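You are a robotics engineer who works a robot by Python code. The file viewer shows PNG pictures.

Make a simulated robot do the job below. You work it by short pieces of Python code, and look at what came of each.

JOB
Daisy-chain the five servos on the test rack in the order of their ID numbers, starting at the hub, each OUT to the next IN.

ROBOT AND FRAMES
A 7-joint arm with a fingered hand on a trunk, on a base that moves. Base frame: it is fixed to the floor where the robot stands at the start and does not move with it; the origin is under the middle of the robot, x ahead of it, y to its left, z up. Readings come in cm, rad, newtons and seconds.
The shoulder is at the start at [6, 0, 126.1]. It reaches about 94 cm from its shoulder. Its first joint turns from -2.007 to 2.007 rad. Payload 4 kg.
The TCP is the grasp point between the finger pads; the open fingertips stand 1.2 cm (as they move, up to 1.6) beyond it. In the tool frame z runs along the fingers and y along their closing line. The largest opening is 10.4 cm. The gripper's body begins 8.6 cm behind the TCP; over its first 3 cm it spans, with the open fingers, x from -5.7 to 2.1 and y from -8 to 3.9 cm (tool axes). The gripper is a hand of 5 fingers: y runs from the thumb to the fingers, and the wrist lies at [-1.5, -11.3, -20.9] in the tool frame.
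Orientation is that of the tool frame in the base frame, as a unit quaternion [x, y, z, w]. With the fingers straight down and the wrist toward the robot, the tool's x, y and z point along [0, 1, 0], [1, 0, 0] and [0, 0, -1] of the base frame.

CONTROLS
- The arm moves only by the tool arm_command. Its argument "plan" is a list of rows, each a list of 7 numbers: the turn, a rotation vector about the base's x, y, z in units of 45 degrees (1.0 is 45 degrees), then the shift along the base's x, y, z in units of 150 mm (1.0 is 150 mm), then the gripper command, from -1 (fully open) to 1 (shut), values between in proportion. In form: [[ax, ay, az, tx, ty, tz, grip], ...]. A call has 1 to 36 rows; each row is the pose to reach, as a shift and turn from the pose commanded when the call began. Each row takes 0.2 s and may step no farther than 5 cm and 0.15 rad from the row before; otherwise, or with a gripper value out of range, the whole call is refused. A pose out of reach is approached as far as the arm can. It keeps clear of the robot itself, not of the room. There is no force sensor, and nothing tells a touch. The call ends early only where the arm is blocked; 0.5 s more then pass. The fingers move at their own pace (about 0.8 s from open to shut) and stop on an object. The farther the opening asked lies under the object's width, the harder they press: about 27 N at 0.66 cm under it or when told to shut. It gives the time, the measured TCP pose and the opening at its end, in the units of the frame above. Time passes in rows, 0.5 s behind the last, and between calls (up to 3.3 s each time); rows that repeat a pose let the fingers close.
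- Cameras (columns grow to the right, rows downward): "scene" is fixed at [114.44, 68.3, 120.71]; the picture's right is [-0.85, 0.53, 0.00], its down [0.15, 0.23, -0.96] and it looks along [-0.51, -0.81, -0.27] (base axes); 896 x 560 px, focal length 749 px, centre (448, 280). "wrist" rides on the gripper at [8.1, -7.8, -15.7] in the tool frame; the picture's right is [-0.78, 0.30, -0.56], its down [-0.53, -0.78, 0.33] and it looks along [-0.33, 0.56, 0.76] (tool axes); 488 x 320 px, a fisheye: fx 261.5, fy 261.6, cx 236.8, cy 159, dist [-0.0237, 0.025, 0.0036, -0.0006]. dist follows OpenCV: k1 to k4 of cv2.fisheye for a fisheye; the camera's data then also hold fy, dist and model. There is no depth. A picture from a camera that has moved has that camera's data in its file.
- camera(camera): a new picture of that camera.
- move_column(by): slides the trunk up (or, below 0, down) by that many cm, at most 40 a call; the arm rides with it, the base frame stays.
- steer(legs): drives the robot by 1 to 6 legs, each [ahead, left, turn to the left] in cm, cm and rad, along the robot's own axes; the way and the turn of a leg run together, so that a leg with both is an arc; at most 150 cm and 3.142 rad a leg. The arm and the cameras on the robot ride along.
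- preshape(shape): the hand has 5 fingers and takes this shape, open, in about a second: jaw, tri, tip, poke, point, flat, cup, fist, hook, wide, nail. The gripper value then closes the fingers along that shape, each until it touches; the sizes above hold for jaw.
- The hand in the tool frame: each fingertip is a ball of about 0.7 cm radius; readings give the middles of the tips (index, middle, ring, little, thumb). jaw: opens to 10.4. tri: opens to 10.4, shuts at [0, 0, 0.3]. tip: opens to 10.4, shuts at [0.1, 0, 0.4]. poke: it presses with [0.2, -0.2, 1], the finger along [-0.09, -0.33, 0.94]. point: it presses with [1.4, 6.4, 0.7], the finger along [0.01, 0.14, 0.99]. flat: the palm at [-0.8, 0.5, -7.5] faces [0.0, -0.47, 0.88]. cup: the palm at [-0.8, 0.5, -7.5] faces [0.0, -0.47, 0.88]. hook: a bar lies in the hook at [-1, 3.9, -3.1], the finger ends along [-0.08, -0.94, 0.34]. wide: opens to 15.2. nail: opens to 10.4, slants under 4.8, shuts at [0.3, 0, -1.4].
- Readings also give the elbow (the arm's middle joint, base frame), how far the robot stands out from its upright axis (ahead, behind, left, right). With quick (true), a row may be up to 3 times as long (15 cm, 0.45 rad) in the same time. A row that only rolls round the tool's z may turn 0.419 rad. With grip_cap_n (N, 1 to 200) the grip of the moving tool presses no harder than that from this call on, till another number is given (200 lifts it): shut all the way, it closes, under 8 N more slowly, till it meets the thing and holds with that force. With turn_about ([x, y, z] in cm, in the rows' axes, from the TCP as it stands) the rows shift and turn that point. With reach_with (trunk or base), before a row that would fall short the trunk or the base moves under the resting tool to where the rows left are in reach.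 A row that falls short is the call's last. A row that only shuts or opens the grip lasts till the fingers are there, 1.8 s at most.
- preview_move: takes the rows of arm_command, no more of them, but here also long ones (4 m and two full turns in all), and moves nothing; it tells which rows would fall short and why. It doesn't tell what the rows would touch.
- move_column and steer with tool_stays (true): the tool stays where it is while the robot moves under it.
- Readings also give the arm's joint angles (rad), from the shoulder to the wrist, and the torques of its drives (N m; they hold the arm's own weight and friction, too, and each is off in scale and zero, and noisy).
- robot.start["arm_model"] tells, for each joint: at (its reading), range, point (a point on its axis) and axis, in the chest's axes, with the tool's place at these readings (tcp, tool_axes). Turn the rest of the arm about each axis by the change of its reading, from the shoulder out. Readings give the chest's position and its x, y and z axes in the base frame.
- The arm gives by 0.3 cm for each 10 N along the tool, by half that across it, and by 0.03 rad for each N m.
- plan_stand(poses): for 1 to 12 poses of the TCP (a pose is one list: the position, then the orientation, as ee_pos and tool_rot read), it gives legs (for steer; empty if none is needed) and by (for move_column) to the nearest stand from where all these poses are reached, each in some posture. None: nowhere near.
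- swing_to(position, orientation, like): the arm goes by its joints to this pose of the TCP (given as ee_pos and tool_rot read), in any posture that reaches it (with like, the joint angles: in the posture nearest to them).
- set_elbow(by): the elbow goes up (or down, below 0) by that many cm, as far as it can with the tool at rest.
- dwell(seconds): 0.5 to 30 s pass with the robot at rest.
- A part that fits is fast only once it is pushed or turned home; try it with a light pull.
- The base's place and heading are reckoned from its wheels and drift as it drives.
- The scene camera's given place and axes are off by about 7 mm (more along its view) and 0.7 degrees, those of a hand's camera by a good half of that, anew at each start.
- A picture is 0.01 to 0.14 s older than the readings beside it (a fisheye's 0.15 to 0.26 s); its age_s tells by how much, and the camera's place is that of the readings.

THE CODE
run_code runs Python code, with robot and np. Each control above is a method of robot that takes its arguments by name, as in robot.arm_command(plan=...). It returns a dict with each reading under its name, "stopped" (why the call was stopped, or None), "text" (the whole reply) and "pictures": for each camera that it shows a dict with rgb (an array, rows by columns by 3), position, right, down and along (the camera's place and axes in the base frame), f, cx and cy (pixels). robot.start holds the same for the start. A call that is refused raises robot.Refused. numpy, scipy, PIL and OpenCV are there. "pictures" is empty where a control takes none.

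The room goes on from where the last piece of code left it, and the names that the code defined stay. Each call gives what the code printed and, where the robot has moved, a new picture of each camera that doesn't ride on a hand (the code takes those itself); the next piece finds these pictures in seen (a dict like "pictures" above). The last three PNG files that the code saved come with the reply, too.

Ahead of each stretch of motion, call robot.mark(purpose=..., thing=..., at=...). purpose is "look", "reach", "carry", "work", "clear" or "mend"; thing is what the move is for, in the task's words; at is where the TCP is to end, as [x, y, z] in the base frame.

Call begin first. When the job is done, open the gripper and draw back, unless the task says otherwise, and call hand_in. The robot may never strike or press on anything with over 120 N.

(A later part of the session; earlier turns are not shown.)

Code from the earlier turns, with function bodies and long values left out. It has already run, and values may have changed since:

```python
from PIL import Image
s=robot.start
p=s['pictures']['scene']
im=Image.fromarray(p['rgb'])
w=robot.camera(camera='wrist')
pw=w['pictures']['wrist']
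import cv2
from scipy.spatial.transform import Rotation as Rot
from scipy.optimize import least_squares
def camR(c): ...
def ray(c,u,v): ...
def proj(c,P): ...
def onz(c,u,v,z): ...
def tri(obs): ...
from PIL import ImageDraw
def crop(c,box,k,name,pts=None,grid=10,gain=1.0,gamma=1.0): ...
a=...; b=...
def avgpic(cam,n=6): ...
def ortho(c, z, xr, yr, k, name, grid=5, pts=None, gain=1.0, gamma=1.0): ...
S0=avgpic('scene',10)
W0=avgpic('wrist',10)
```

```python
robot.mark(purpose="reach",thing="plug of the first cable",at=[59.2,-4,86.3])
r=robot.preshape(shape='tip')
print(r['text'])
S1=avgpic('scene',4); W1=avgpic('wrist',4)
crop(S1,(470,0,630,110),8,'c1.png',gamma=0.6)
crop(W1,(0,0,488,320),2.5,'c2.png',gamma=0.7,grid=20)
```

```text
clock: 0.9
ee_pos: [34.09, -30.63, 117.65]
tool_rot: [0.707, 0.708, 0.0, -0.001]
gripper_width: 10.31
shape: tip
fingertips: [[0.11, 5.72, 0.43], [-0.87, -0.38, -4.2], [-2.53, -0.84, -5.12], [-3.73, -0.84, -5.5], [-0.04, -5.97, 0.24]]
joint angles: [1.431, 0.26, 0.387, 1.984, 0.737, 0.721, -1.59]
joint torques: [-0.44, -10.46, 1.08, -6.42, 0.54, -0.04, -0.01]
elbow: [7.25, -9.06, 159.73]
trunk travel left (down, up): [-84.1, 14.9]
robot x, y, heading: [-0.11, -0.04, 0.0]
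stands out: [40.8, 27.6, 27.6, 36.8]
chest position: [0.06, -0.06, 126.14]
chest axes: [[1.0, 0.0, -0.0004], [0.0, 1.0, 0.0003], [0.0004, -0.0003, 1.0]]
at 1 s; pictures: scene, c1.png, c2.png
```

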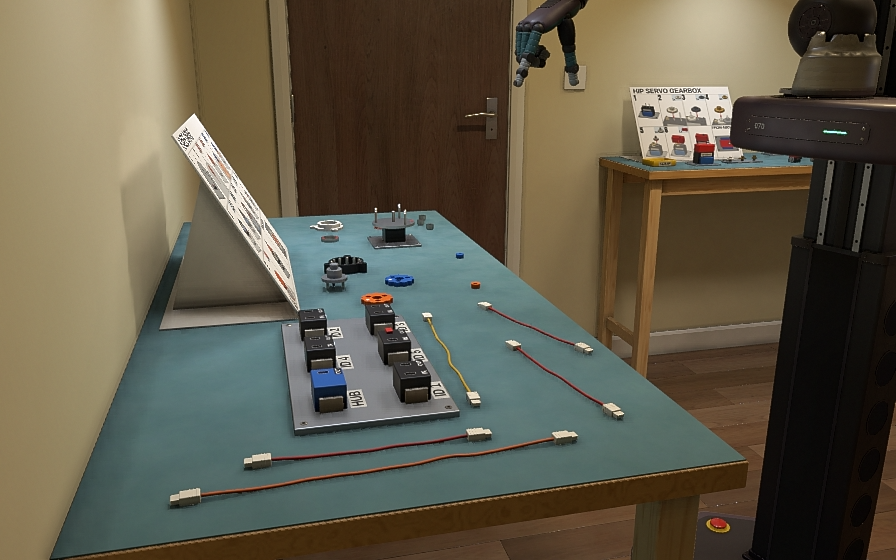

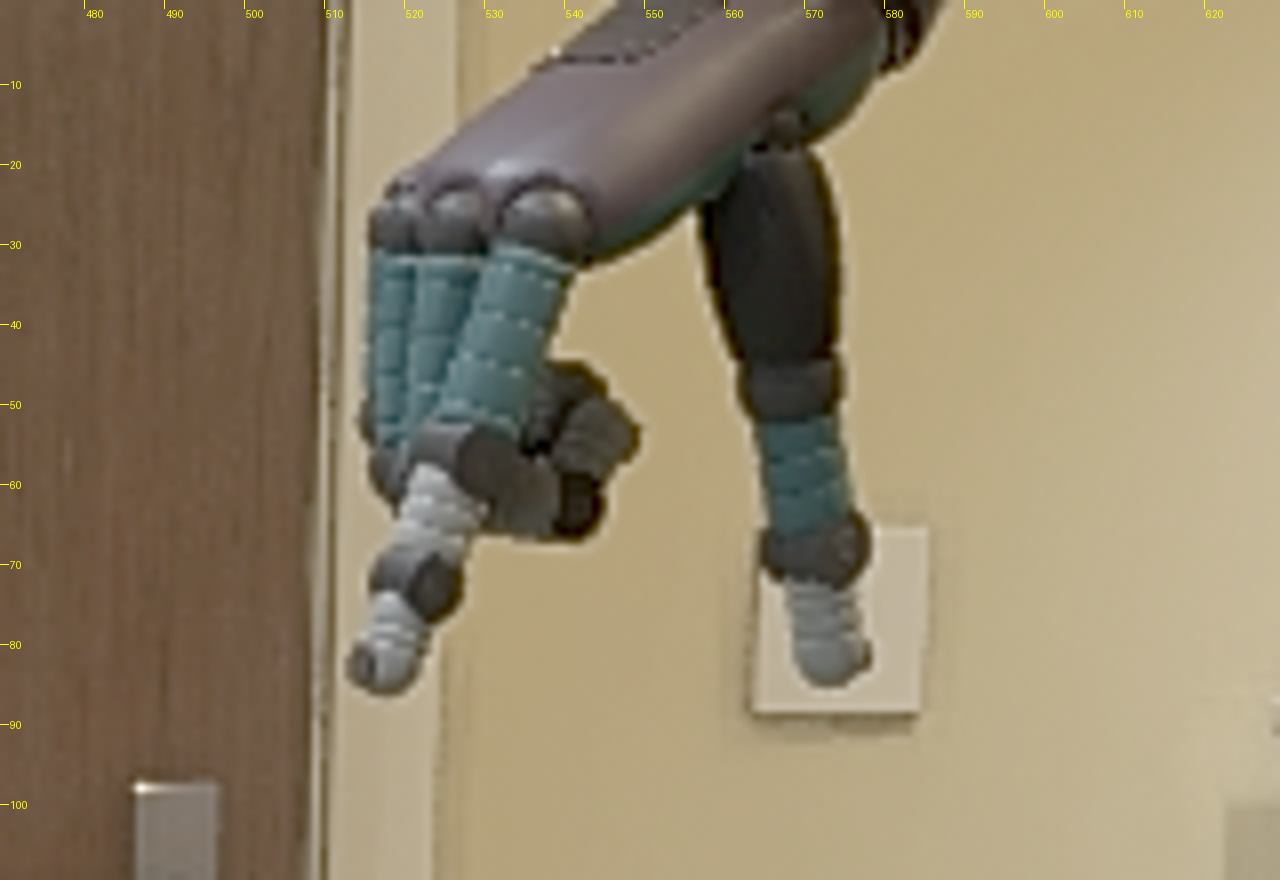

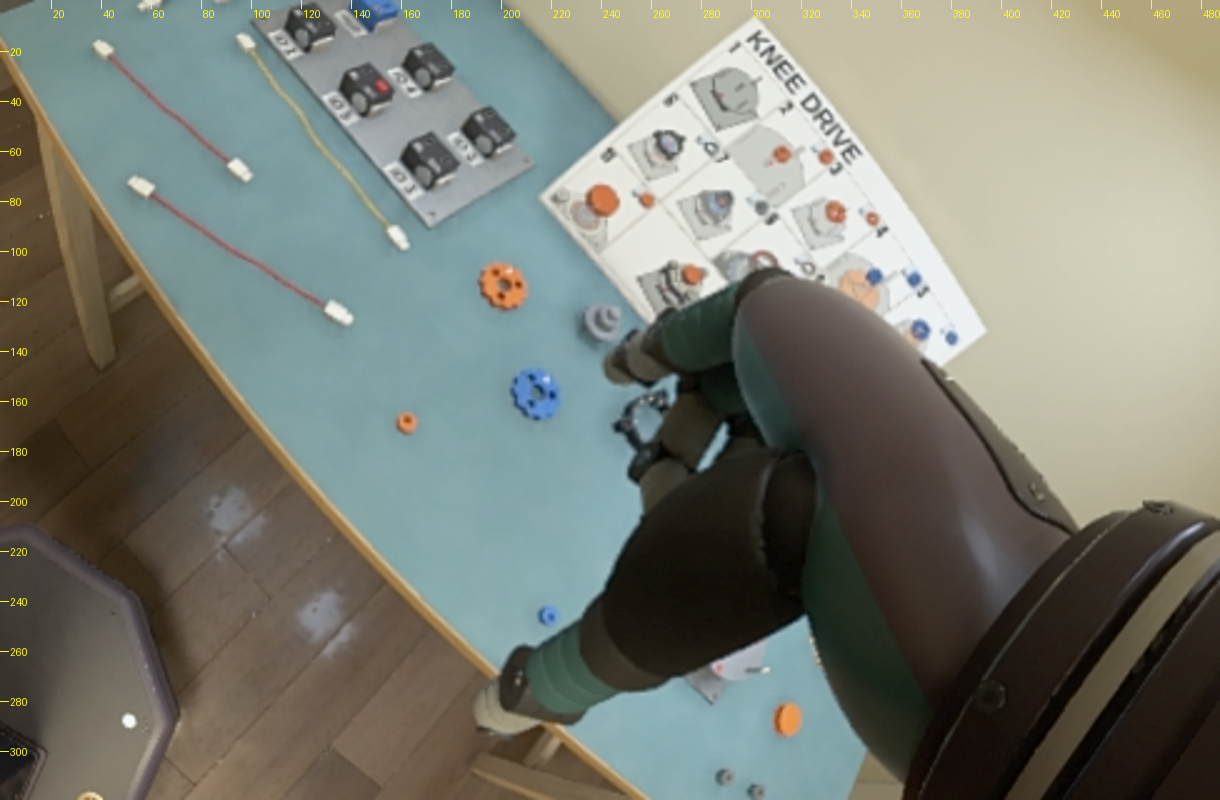

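```python
AM=robot.start['arm_model']; q0=np.array(AM['at']); QR=np.array(AM['range']); AP=np.array(AM['point']); AX=np.array(AM['axis']); AX/=np.linalg.norm(AX,axis=1)[:,None]
T0p=np.array(AM['tcp']); T0R=Rot.from_matrix(np.array(AM['tool_axes']).T).as_matrix()
def fk(q):
    R=np.eye(3); t=np.zeros(3); pts=[]
    for i in range(7):
        pts.append(R@AP[i]+t)
        Ri=Rot.from_rotvec(AX[i]*(q[i]-q0[i])).as_matrix()
        t=t+R@(AP[i]-Ri@AP[i]); R=R@Ri
    return R@T0p+t, R@T0R, np.array(pts)
print(np.linalg.norm(AP[3]-AP[1]),np.linalg.norm(AP[5]-AP[3]),np.linalg.norm(AP[6]-AP[5]), T0R.T@(AP[5]-T0p), T0R.T@(AP[6]-T0p))
def ik(P,R,chest,head,qs,w=0.02):
    Rz=Rot.from_euler('z',head).as_matrix(); Pc=Rz.T@(np.array(P)-chest); Rc=Rz.T@R
    def f(q):
        p,r,_=fk(q); return np.r_[(p-Pc),30*Rot.from_matrix(r@Rc.T).as_rotvec(),w*(q-qs)]
    s=least_squares(f,np.clip(qs,QR[:,0]+.01,QR[:,1]-.01),bounds=(QR[:,0],QR[:,1]))
    return s.x,np.linalg.norm(s.fun[:6])
DN=np.array([0,0,-1.])
def hv(a): return np.array([np.cos(a),np.sin(a),0.])
def Rtool(yh,lean):
    # yh: heading of tool y ; lean>0: fingers point to the left of y (little-finger side low), lean<0: camera side low
    y=hv(yh); l=hv(yh+np.pi/2); z=DN*np.cos(lean)+l*np.sin(lean); x=np.cross(y,z); return np.array([x,y,z]).T
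D=np.radians
for n,(a,b) in dict(pb=((299,311),(216,79)),pt=((171,135),(301.5,7))).items(): print(n,tri([(S0,*a),(W0,*b)]))
for n,(a,b) in dict(fl=((448,406.5),(104.5,7.3)),fr=((396,316),(172,85.2)),br=((288,324.5),(210,64))).items(): print(n,tri([(S0,*a),(W0,*b)]))
RC=np.array([78.7,-8.8,0]); RH=D(-17)
def rk(u,l,z): return RC+u*hv(RH)+l*hv(RH+np.pi/2)+[0,0,z]
poses={'C near B':(rk(-8.6,20.6,86.5),Rtool(RH+D(90),D(40))),
'hub B':(rk(4.6,9.3,91),Rtool(RH,D(-50))),
'C far A':(rk(12,20,86.5),Rtool(RH+D(130),D(-42))),
'1in A':(rk(-3.8,11.7,91),Rtool(RH,D(48))),
'O near B':(rk(-16.7,23.2,86.5),Rtool(RH+D(90),D(40))),
'1out B':(rk(-3.8,9.3,91),Rtool(RH,D(-50))),
'O far A':(rk(18.3,25,86.5),Rtool(RH+D(90),D(-45))),
'2in A':(rk(4.6,-9.3,91),Rtool(RH,D(45))),
'A right A':(rk(-21.6,-17.5,86.5),Rtool(D(2),D(-45))),
'A left B':(rk(-28.3,2.2,86.5),Rtool(D(0),D(40))),
'3in A':(rk(-3.8,-9.3,91),Rtool(RH,D(45))),
'Y right':(rk(-12.1,-14.8,86.5),Rtool(D(-20),D(-45))),
'B left B':(rk(-23.6,19.4,86.5),Rtool(D(-5),D(40))),
}
for chest,head in (([22,0,126],0),([22,0,126],RH),([18,5,126],RH),([25,5,132],RH)):
    print(chest,head)
    for n,(P,R) in poses.items():
        q,e=ik(P,R,np.array(chest,float),head,np.array([0.3,0.7,0,1.5,0,0.3,-1.5]))
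        print('  ',n,q.round(2),round(e,2))
print(robot.plan_stand(poses=[list(P)+list(Rot.from_matrix(R).as_quat()) for P,R in list(poses.values())[:8]]))
```

```text
35.00528388686486 35.00376836856284 6.998014003987132 [ -1.506 -11.35  -20.925] [ -1.505  -7.142 -15.333]
pb (array([ 77.995, -29.117,  86.953]), [array([0.8, 0.7]), array([ 0.5, -0.3])])
pt (array([ 92.336, -33.456, 112.209]), [array([0.1, 0.1]), array([ 0.1, -0.1])])
fl (array([76.309,  7.564, 86.581]), [array([-1.9, -0.8]), array([-0.8,  0.2])])
fr (array([ 67.062, -20.722,  86.819]), [array([-0.9, -0.6]), array([-0.6,  0.2])])
br (array([ 81.262, -25.391,  86.815]), [array([-0.6, -0.6]), array([-0.4,  0.2])])
[22, 0, 126] 0
   C near B [ 0.2   1.58  0.41  0.83  0.38  1.26 -1.35] 0.0
   hub B [-0.09  1.37  0.37  1.2   1.45 -1.26 -1.8 ] 0.0
   C far A [ 0.4   1.67  0.75  0.73  0.24  0.86 -2.84] 0.0
   1in A [ 1.18  1.77  1.03  1.85  0.09 -0.3  -0.8 ] 0.0
   O near B [ 0.22  1.47  0.46  1.2   0.4   0.99 -1.4 ] 0.0
   1out B [-0.2   1.26  0.29  1.49  1.52 -1.26 -1.58] 0.0
   O far A [-0.01  1.53  0.08  0.85 -1.26 -0.38 -0.15] 0.0
   2in A [ 1.18  1.45  0.7   1.44  0.82  0.38 -1.3 ] 0.0
   A right A [ 0.5   1.43  0.04  2.33  0.21 -1.58 -0.93] 0.0
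   A left B [ 0.82  1.38  0.02  2.24  1.96  1.   -2.76] 0.0
   3in A [ 1.46  1.5   0.82  1.71  0.62  0.22 -1.33] 0.0
   Y right [ 0.03  1.25 -0.06  2.01  0.96 -0.99 -0.87] 0.0
   B left B [ 1.01  1.85  0.75  2.17 -0.25 -0.75 -0.68] 0.0
[22, 0, 126] -0.29670597283903605
   C near B [-0.11  1.6   0.45  0.81  0.35  1.24 -1.31] 0.0
   hub B [-0.38  1.4   0.45  1.17  1.41 -1.32 -1.83] 0.0
   C far A [ 0.09  1.68  0.78  0.72  0.2   0.84 -2.81] 0.0
   1in A [ 0.85  1.78  1.04  1.85  0.08 -0.35 -0.78] 0.0
   O near B [-0.09  1.49  0.5   1.18  0.36  0.97 -1.35] 0.0
   1out B [-0.47  1.3   0.38  1.45  1.48 -1.33 -1.6 ] 0.0
   O far A [-0.03  1.7   0.89  0.83 -0.3   0.03 -1.92] 0.0
   2in A [ 0.91  1.48  0.78  1.47  0.72  0.3  -1.24] 0.0
   A right A [ 0.26  1.46  0.14  2.33  0.23 -1.63 -1.03] 0.0
   A left B [ 1.46  1.75  0.59  2.26 -0.1  -0.16 -1.31] 0.0
   3in A [ 1.17  1.54  0.87  1.75  0.52  0.15 -1.26] 0.0
   Y right [-0.21  1.25  0.05  2.01  0.99 -1.07 -0.94] 0.0
   B left B [ 0.69  1.91  0.79  2.16 -0.2  -0.78 -0.74] 0.0
[18, 5, 126] -0.29670597283903605
   C near B [-0.12  1.73  0.41  0.46  0.35  1.48 -1.29] 0.0
   hub B [-0.29  1.45  0.46  1.04  1.35 -1.26 -1.94] 0.0
   C far A [-0.08  1.85  0.54  0.12  0.44  1.21 -2.77] 0.0
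   1in A [ 0.84  1.74  1.05  1.69  0.25 -0.17 -0.91] 0.0
   O near B [-0.06  1.54  0.46  0.99  0.34  1.15 -1.35] 0.0
   1out B [-0.37  1.31  0.36  1.37  1.42 -1.26 -1.69] 0.0
   O far A [-0.08  1.77  0.87  0.52  0.09  0.26 -2.3 ] 0.0
   2in A [ 0.76  1.46  0.61  1.21  0.79  0.51 -1.14] 0.0
   A right A [ 0.35  1.34  0.12  2.23  0.14 -1.41 -1.09] 0.0
   A left B [ 1.38  1.66  0.69  2.12  0.1  -0.01 -1.37] 0.0
   3in A [ 1.    1.45  0.73  1.53  0.74  0.36 -1.31] 0.0
   Y right [-0.1   1.24  0.02  1.88  0.93 -0.97 -1.06] 0.0
   B left B [ 0.8   1.83  0.83  2.08 -0.13 -0.57 -0.8 ] 0.0
[25, 5, 132] -0.29670597283903605
   C near B [-0.02  1.7   0.42  0.81  0.31  1.23 -1.43] 0.0
   hub B [-0.33  1.47  0.36  1.24  1.33 -1.23 -1.67] 0.0
   C far A [ 0.17  1.79  0.77  0.69  0.2   0.87 -2.94] 0.0
   1in A [ 1.04  1.94  0.98  1.77  0.08 -0.19 -1.02] 0.0
   O near B [ 0.01  1.6   0.47  1.18  0.31  0.95 -1.47] 0.0
   1out B [-0.43  1.39  0.3   1.51  1.38 -1.26 -1.44] 0.0
   O far A [ 0.13  1.87  1.06  0.86 -0.43  0.04 -2.1 ] 0.0
   2in A [ 0.93  1.58  0.66  1.31  0.74  0.46 -1.33] 0.0
   A right A [ 0.61  1.63  0.09  2.17 -0.11 -1.61 -1.21] 0.0
   A left B [ 1.01  1.57  0.18  2.06  1.65  0.64 -2.84] 0.0
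   3in A [ 1.18  1.6   0.72  1.58  0.64  0.35 -1.45] 0.0
   Y right [-0.01  1.45  0.05  1.93  0.76 -1.17 -0.88] 0.0
   B left B [ 1.07  2.07  0.63  2.07 -0.35 -0.55 -0.95] 0.0
{'stopped': None, 'text': 'legs: [[30.0, 0.0, 0.0]]\nby: -10.0', 'legs': [[30.0, 0.0, 0.0]], 'by': -10.0, 'pictures': {}}
at 1 s; pictures: scene
```

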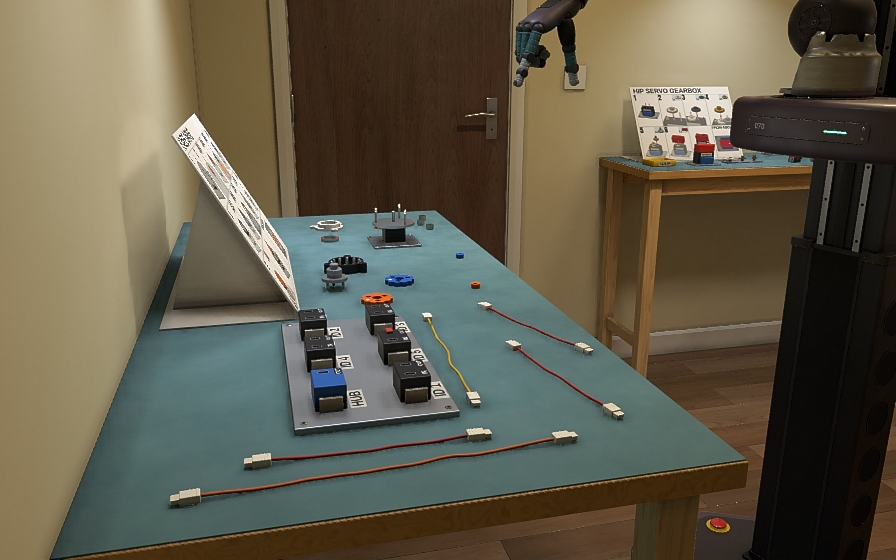

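```python
from scipy.spatial.transform import Slerp
from scipy.interpolate import CubicSpline, PchipInterpolator
LOG=[]
def upd(r):
    global last,curP,curR
    last=r; curP=np.array(r['ee_pos']); curR=Rot.from_quat(r['tool_rot']).as_matrix(); LOG.append({k:v for k,v in r.items() if k!='pictures'})
def show(r=None):
    r=r or last
    print('t',r['clock'],'stopped',r['stopped'],'pos',r['ee_pos'],'rot',r['tool_rot'],'w',r['gripper_width'],'tips',r['fingertips'][0],r['fingertips'][4]); print('  q',r['joint angles'],'tau',r['joint torques'],'elbow',r['elbow'],'chest',r['chest position'])
def gval(w): return float(np.clip(1-2*w/10.4,-1,1))
curG=-1.0
def mkrows(wps,g=None,v=4.0,wv=0.13,P0=None,R0=None,nmin=1):
    P0=curP if P0 is None else P0; R0=curR if R0 is None else R0
    Ps=[P0]+[np.array(w[0],float) for w in wps]; Rs=[R0]+[w[1] for w in wps]
    vs=[(w[2] if len(w)>2 else v) for w in wps]
    T=[0]
    for i in range(len(wps)):
        T.append(T[-1]+max(np.linalg.norm(Ps[i+1]-Ps[i])/vs[i],Rot.from_matrix(Rs[i+1]@Rs[i].T).magnitude()/wv,0.3))
    T=np.array(T); sl=Slerp(T,Rot.from_matrix(np.array(Rs))); sp=PchipInterpolator(T,np.array(Ps))
    n=max(int(np.ceil(T[-1])),nmin)
    g1=curG if g is None else g
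    while True:
        ts=np.linspace(0,T[-1],n+1); PP=sp(ts); RR=sl(np.clip(ts,0,T[-1]))
        if np.linalg.norm(np.diff(PP,axis=0),axis=1).max()<4.9 and (RR[1:]*RR[:-1].inv()).magnitude().max()<0.147: break
        n+=1
    rows=[]
    for i in range(1,n+1):
        rv=(RR[i]*Rot.from_matrix(R0).inv()).as_rotvec()/(np.pi/4)
        gg=curG+(g1-curG)*min(1,i/max(1,n*0.6))
        rows.append([float(x) for x in np.r_[rv,(PP[i]-P0)/15,gg]])
    return rows
def go(wps,g=None,v=4.0,wv=0.13,nmin=1,**kw):
    global curG
    rows=mkrows(wps,g,v,wv,nmin=nmin)
    r=robot.arm_command(plan=rows,**kw); curG=rows[-1][6]; upd(r); show()
    print('  rows',len(rows),'err',(curP-np.array(wps[-1][0])).round(2),np.degrees(Rot.from_matrix(curR@wps[-1][1].T).as_rotvec()).round(2))
    return r
def prev(wps,g=None,**kw):
    rows=mkrows(wps,g,**kw); print(len(rows),robot.preview_move(plan=rows)['text'])
robot.mark(purpose="reach",thing="plug of the first cable",at=[76.5,13.4,86.5])
r=robot.steer(legs=[[24,0,0]]); upd(r); print(r['text'])
VW=[]
def wpic(name=None,n=5,k=3,gamma=0.75):
    c=avgpic('wrist',n); c['P']=curP.copy(); c['R']=curR.copy(); c['tips']=np.array(last['fingertips']); VW.append(c)
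    if name: crop(c,(0,0,488,320),k,name,gamma=gamma,grid=20)
    return c
W2=wpic('c2.png')
# camera in the tool frame
CAMp=curR.T@(W2['position']-curP); CAMR=curR.T@camR(W2); print(CAMp,CAMR)
def simcam(P,R):
    c=dict(W2); M=R@CAMR; c['position']=np.array(P)+R@CAMp; c['right'],c['down'],c['along']=M.T; return c
socks={'hub':rk(4.6,9.3,89.6),'1':rk(-3.8,10.5,89.6),'2':rk(4.6,-10.5,89.6),'3':rk(-3.8,-10.5,89.6),'4':rk(4.6,0,89.6),'5':rk(-3.8,0,89.6),'Cn':rk(-8.6,20.6,86),'Cf':rk(12.4,20.3,86)}
for P,R in (([72,-16,101],Rtool(D(0),D(10))),([75,-2,99],Rtool(D(35),D(25))),([76.5,13.4,91],Rtool(RH+D(90),D(40)))):
    c=simcam(P,R); print(c['position'],{k:(proj(c,v)[0].round(0).tolist(),round(np.linalg.norm(v-c['position']))) for k,v in socks.items()})
```

```text
clock: 3.1
ee_pos: [58.1, -30.39, 117.67]
tool_rot: [0.707, 0.708, -0.001, -0.001]
gripper_width: 10.39
shape: tip
fingertips: [[0.1, 5.83, 0.23], [-0.97, -0.37, -4.7], [-2.4, -0.68, -5.53], [-3.51, -0.8, -6.13], [0.0, -6.0, 0.18]]
joint angles: [1.431, 0.26, 0.387, 1.984, 0.735, 0.721, -1.588]
joint torques: [-0.53, -10.36, 1.13, -6.34, 0.59, -0.01, 0.0]
elbow: [31.24, -8.75, 160.05]
trunk travel left (down, up): [-84.1, 14.9]
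robot x, y, heading: [24.0, 0.05, 0.002]
stands out: [40.9, 27.6, 27.6, 36.8]
chest position: [23.96, 0.05, 126.16]
chest axes: [[1.0, -0.0006, -0.0007], [0.0006, 1.0, 0.0004], [0.0007, -0.0004, 1.0]]
[  8.001  -7.923 -15.558] [[-0.776 -0.534 -0.335]
 [ 0.294 -0.777  0.557]
 [-0.557  0.334  0.76 ]]
[ 64.077 -10.822 117.711] {'hub': ([138.0, 89.0], 37), '1': ([83.0, 116.0], 34), '2': ([245.0, 189.0], 34), '3': ([207.0, 238.0], 30), '4': ([185.0, 134.0], 34), '5': ([139.0, 175.0], 30), 'Cn': ([23.0, 105.0], 42), 'Cf': ([129.0, 45.0], 49)}
[ 68.122  -5.99  116.481] {'hub': ([287.0, 183.0], 33), '1': ([220.0, 192.0], 30), '2': ([353.0, 330.0], 33), '3': ([289.0, 367.0], 30), '4': ([319.0, 252.0], 31), '5': ([253.0, 279.0], 28), 'Cn': ([162.0, 147.0], 37), 'Cf': ([291.0, 124.0], 44)}
[ 77.885   4.692 108.061] {'hub': ([376.0, 393.0], 21), '1': ([261.0, 359.0], 19), '2': ([288.0, 624.0], 31), '3': ([169.0, 592.0], 30), '4': ([338.0, 514.0], 24), '5': ([213.0, 490.0], 22), 'Cn': ([239.0, 229.0], 24), 'Cf': ([446.0, 269.0], 29)}
at 3 s; pictures: scene, c2.png
```

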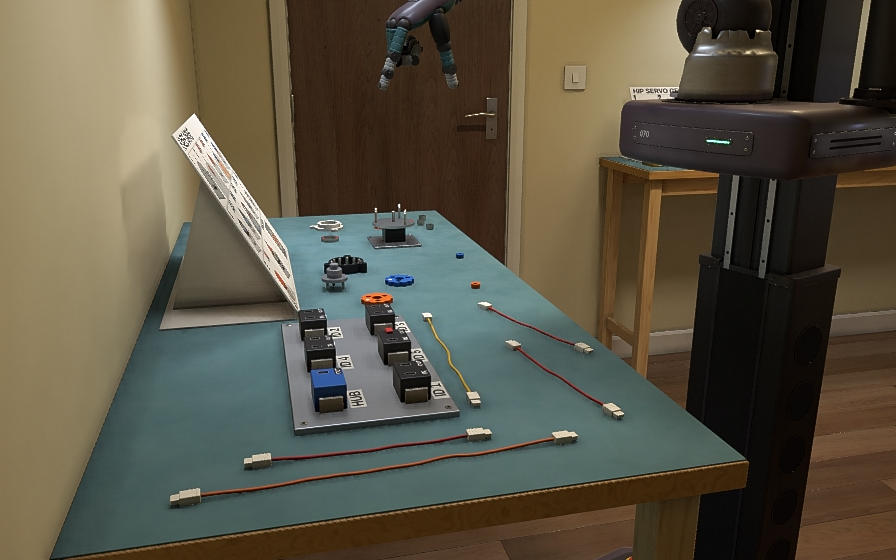

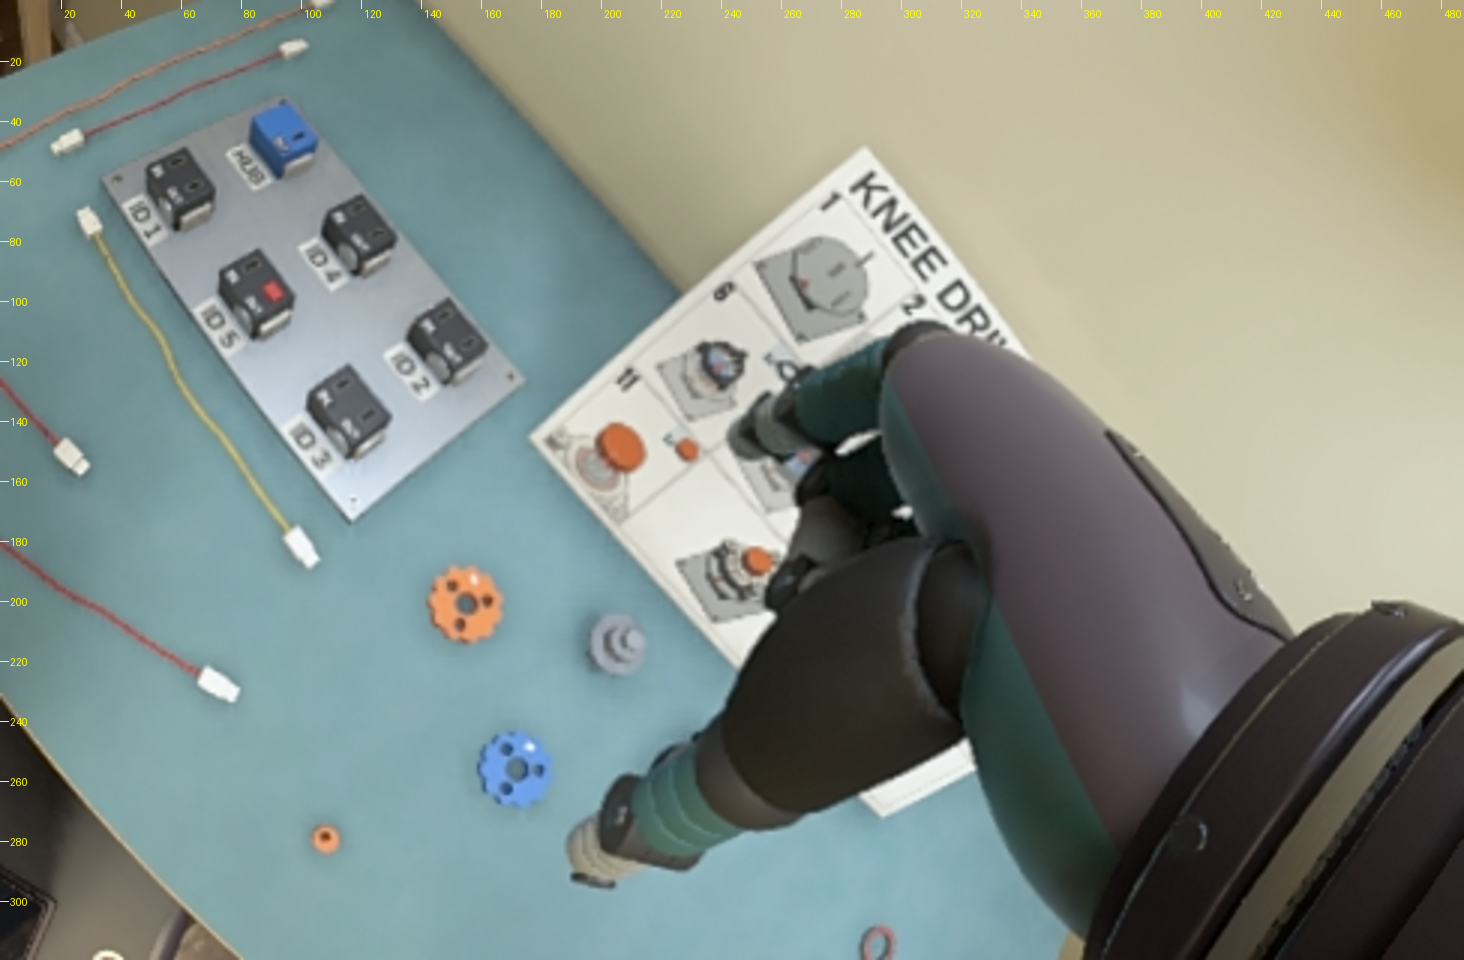

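```python
for c in (W0,W1,W2): print(c['position'],c['right'],c['along'])
w1=([73,-15,98],Rtool(D(8),D(12)))
w2=([76,1,96],Rtool(D(40),D(27)))
w3=([76.5,13.4,91],Rtool(RH+D(90),D(40)))
prev([w1,w2,w3])
go([w1],g=gval(5))
c=wpic('c2.png')
print(curR.T@(c['position']-curP), curR.T@camR(c))
```

```text
[ 26.36 -22.4  133.48] [ 0.297 -0.776  0.556] [ 0.555 -0.334 -0.762]
[ 26.33 -22.39 133.45] [ 0.296 -0.777  0.556] [ 0.554 -0.334 -0.762]
[ 50.21 -22.4  133.25] [ 0.297 -0.776  0.557] [ 0.555 -0.334 -0.762]
18 every row is in reach
fingertips at the last pose, as now bent (base frame): [[77.9, 18.9, 91.0], [79.8, 11.8, 94.1], [81.4, 11.0, 93.7], [82.5, 10.6, 93.4], [74.5, 7.6, 90.9]]
t 6.0 stopped None pos [73.0, -15.1, 98.08] rot [0.653, 0.75, 0.07, -0.078] w 5.0 tips [0.05, 3.21, 0.44] [-0.04, -3.29, 0.28]
  q [1.119, 0.939, 0.628, 1.922, 0.892, 0.162, -1.719] tau [0.13, -16.64, 4.85, -2.5, 0.13, 0.46, -0.02] elbow [42.37, -25.33, 146.9] chest [24.17, 0.01, 126.19]
  rows 8 err [ 0.   -0.1   0.08] [ 0.06 -0.17 -0.11]
[  8.226  -7.745 -15.684] [[-0.776 -0.535 -0.335]
 [ 0.296 -0.777  0.556]
 [-0.558  0.332  0.761]]
at 6 s; pictures: scene, c2.png
```

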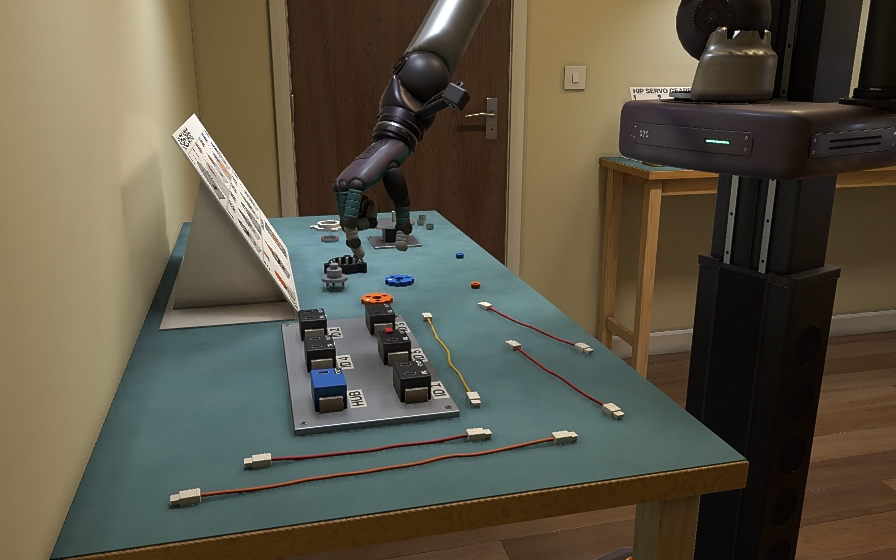

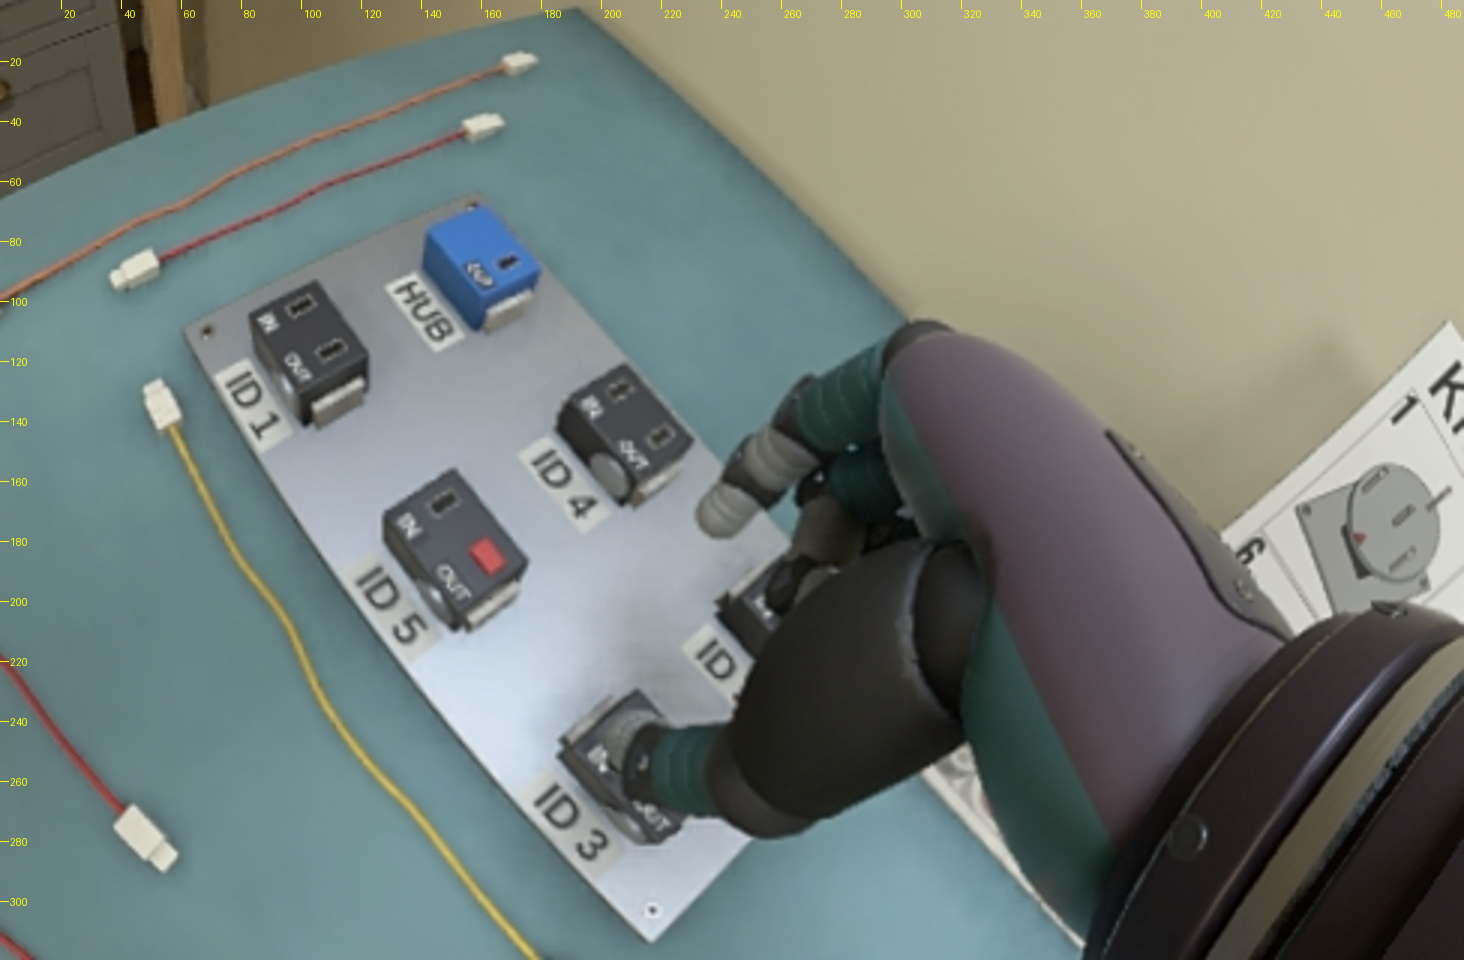

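```python
S2=avgpic('scene',6)
crop(S2,(320,40,500,275),5,'c1.png',gamma=0.6,pts=list(proj(S2,[c['position'],curP+curR@np.array([-1.5,-11.35,-20.9]),curP+curR@np.array([-1.5,-7.14,-15.33])]))+list(proj(S2,curP+c['tips']@curR.T)))
crop(c,(25,60,190,160),9,'c2.png',gamma=0.7)
crop(c,(25,140,190,300),7,'c3.png',gamma=0.7)
```

```text
at 6 s; pictures: c1.png, c2.png, c3.png
```

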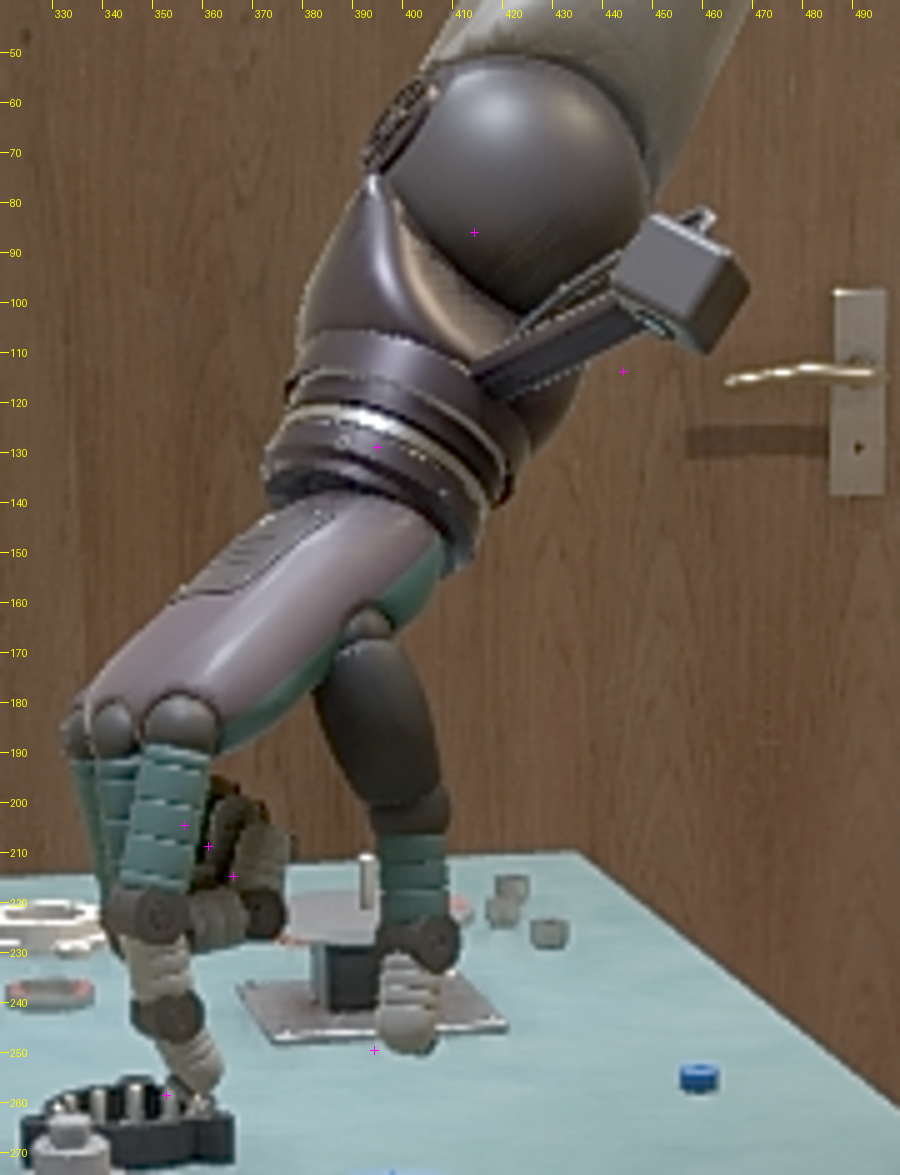

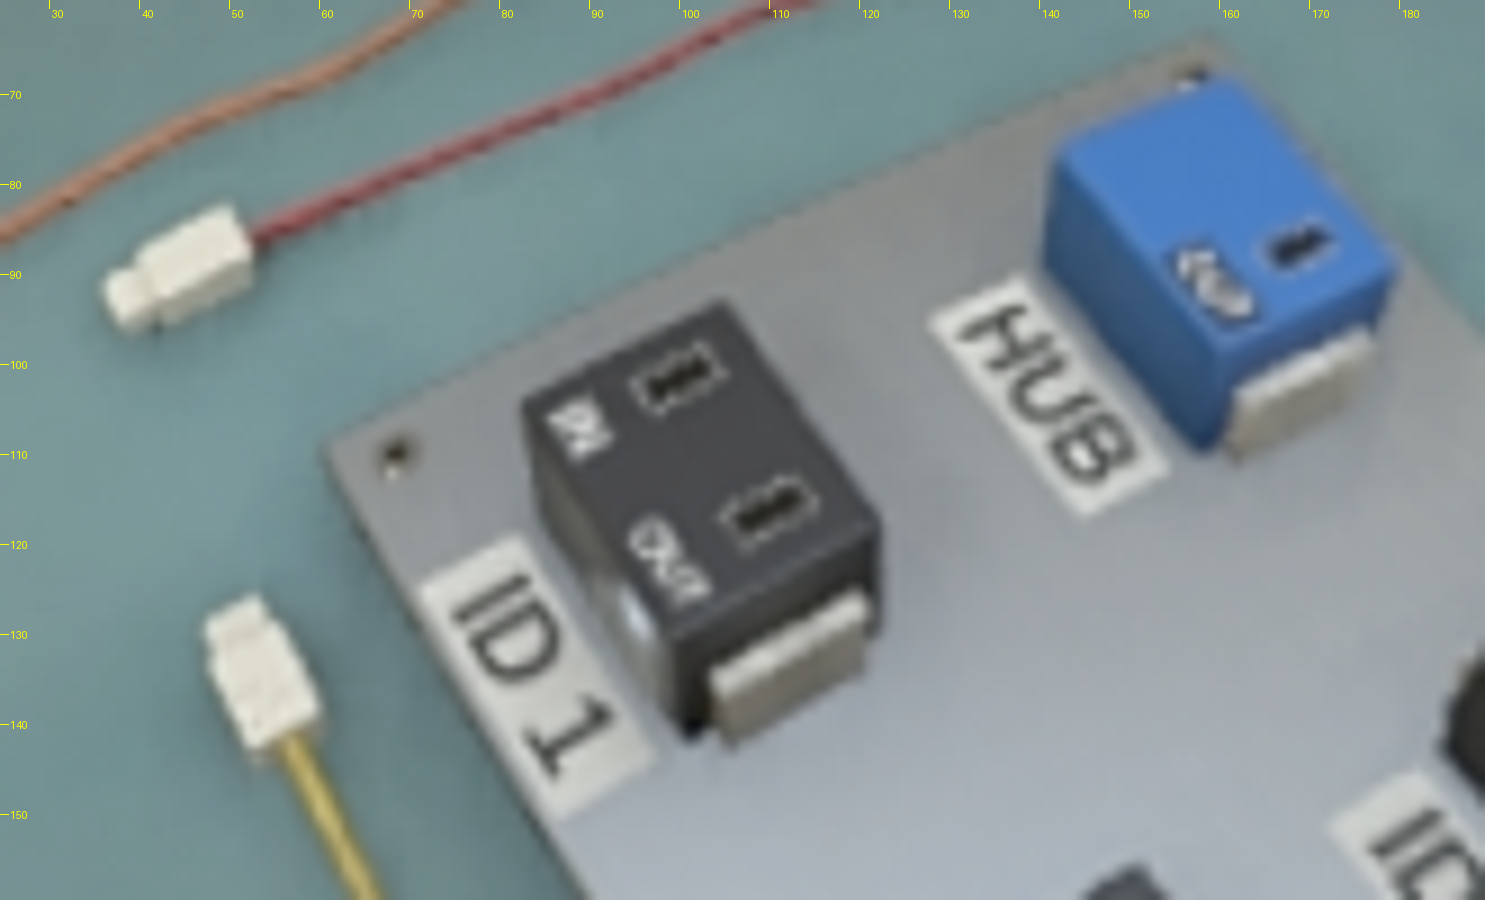

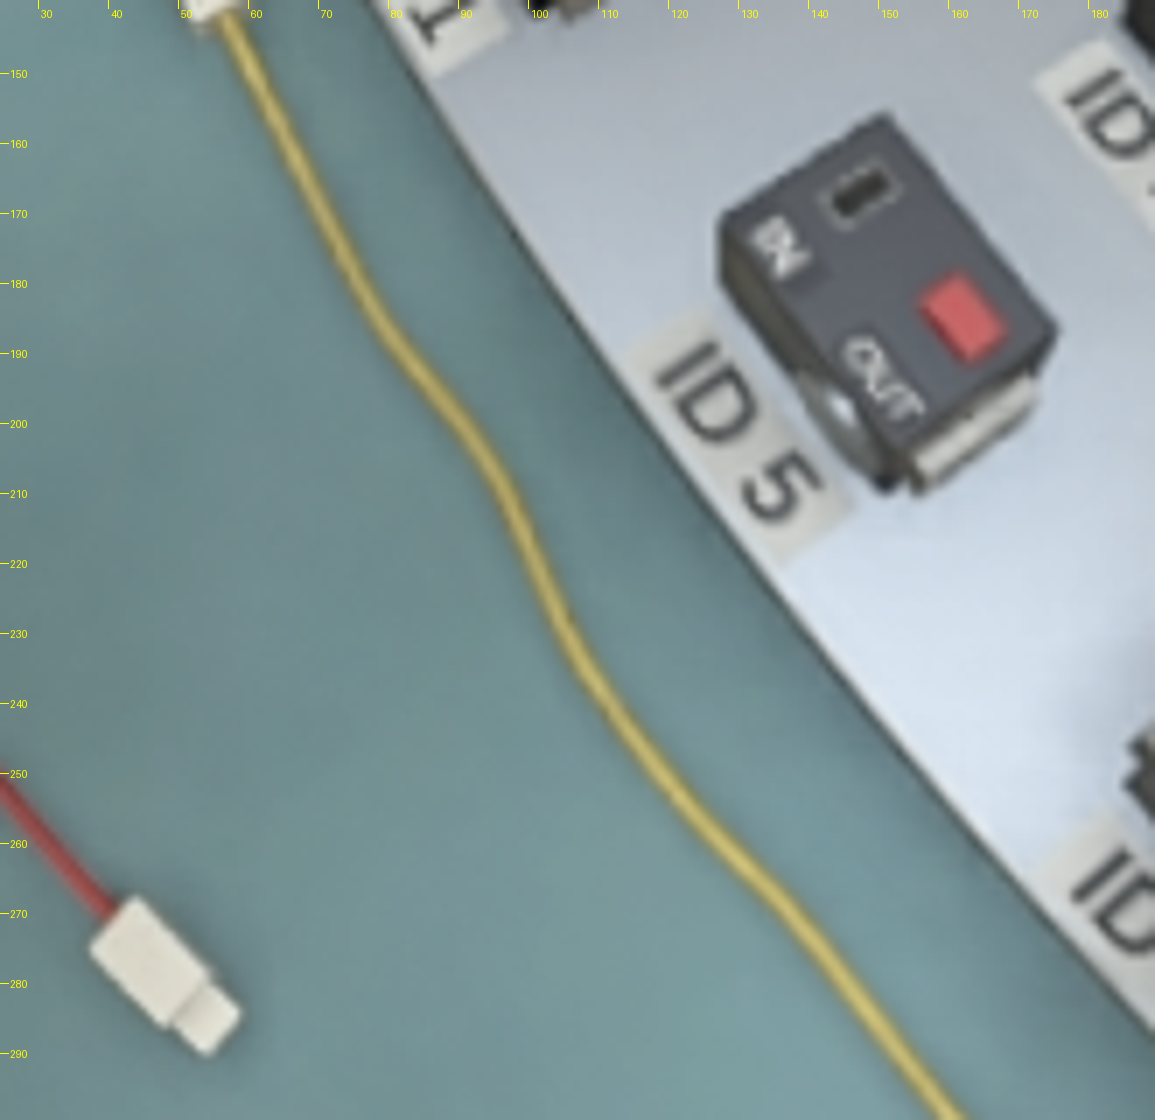

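```python
for P,R in (([77,-3,95],Rtool(D(25),D(20))),([78,-4,96],Rtool(D(22),D(22))),([79,0,96],Rtool(D(28),D(25))),([80,-2,96],Rtool(D(25),D(25))),([79,4,95],Rtool(D(40),D(30)))):
    cc=simcam(P,R); print(P,cc['position'],{k:(proj(cc,v)[0].round(0).tolist(),round(np.linalg.norm(v-cc['position']))) for k,v in socks.items()})
```

```text
[77, -3, 95] [ 68.891  -4.357 112.356] {'hub': ([264.0, 159.0], 29), '1': ([190.0, 177.0], 25), '2': ([358.0, 313.0], 30), '3': ([299.0, 365.0], 27), '4': ([310.0, 233.0], 27), '5': ([243.0, 275.0], 24), 'Cn': ([117.0, 133.0], 33), 'Cf': ([258.0, 96.0], 40)}
[78, -4, 96] [ 70.058  -5.493 113.422] {'hub': ([248.0, 162.0], 29), '1': ([174.0, 184.0], 26), '2': ([350.0, 309.0], 30), '3': ([291.0, 363.0], 27), '4': ([297.0, 232.0], 28), '5': ([230.0, 276.0], 24), 'Cn': ([105.0, 145.0], 34), 'Cf': ([242.0, 98.0], 40)}
[79, 0, 96] [ 71.687  -3.122 113.481] {'hub': ([278.0, 196.0], 28), '1': ([200.0, 217.0], 25), '2': ([368.0, 352.0], 31), '3': ([304.0, 403.0], 28), '4': ([323.0, 272.0], 27), '5': ([251.0, 316.0], 25), 'Cn': ([130.0, 167.0], 32), 'Cf': ([275.0, 123.0], 38)}
[80, -2, 96] [ 72.534  -4.735 113.481] {'hub': ([256.0, 187.0], 28), '1': ([178.0, 210.0], 26), '2': ([356.0, 342.0], 29), '3': ([291.0, 396.0], 27), '4': ([305.0, 262.0], 27), '5': ([232.0, 308.0], 24), 'Cn': ([111.0, 165.0], 33), 'Cf': ([254.0, 115.0], 38)}
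[79, 4, 95] [ 73.477  -1.743 112.474] {'hub': ([318.0, 235.0], 26), '1': ([231.0, 247.0], 24), '2': ([382.0, 415.0], 30), '3': ([299.0, 458.0], 28), '4': ([351.0, 323.0], 26), '5': ([266.0, 359.0], 24), 'Cn': ([166.0, 181.0], 31), 'Cf': ([325.0, 152.0], 36)}
at 6 s; pictures: none, as the robot has not moved
```

```python
w2=([76,1,95.5],Rtool(D(38),D(26)))
go([w2],g=gval(3.6))
c=wpic('c1.png'); S3=avgpic('scene',4)
print(curR.T@(c['position']-curP))
w3=([76.3,13.3,90.5],Rtool(RH+D(90),D(40)))
go([w3],g=gval(3.6))
c=wpic('c2.png'); S4=avgpic('scene',6)
print(curR.T@(c['position']-curP))
crop(S4,(330,250,560,470),5,'c3.png',gamma=0.7)
```

```text
t 7.5 stopped None pos [75.9, 1.1, 95.55] rot [0.428, 0.876, 0.097, -0.201] w 3.75 tips [-0.08, 2.39, 0.28] [0.03, -2.69, 0.28]
  q [0.661, 1.072, 0.459, 1.665, 0.686, 0.599, -1.534] tau [0.27, -18.09, 4.46, -3.01, 0.6, 0.46, -0.09] elbow [54.07, -18.74, 142.88] chest [24.11, 0.07, 126.15]
  rows 5 err [-0.1   0.1   0.05] [-0.24 -0.04 -0.05]
[  8.2    -7.794 -15.689]
t 9.3 stopped None pos [76.19, 13.36, 90.46] rot [0.138, 0.929, 0.05, -0.34] w 3.75 tips [-0.08, 2.39, 0.28] [0.03, -2.69, 0.28]
  q [0.241, 1.429, 0.398, 1.059, 0.408, 1.196, -1.37] tau [-0.25, -21.65, 3.82, -3.99, 0.82, 0.62, -0.07] elbow [63.54, -8.14, 130.77] chest [24.27, 0.04, 126.17]
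  rows 6 err [-0.11  0.06 -0.04] [0.01 0.2  0.12]
[  8.083  -7.543 -15.744]
at 9 s; pictures: scene, c1.png, c2.png, c3.png
```

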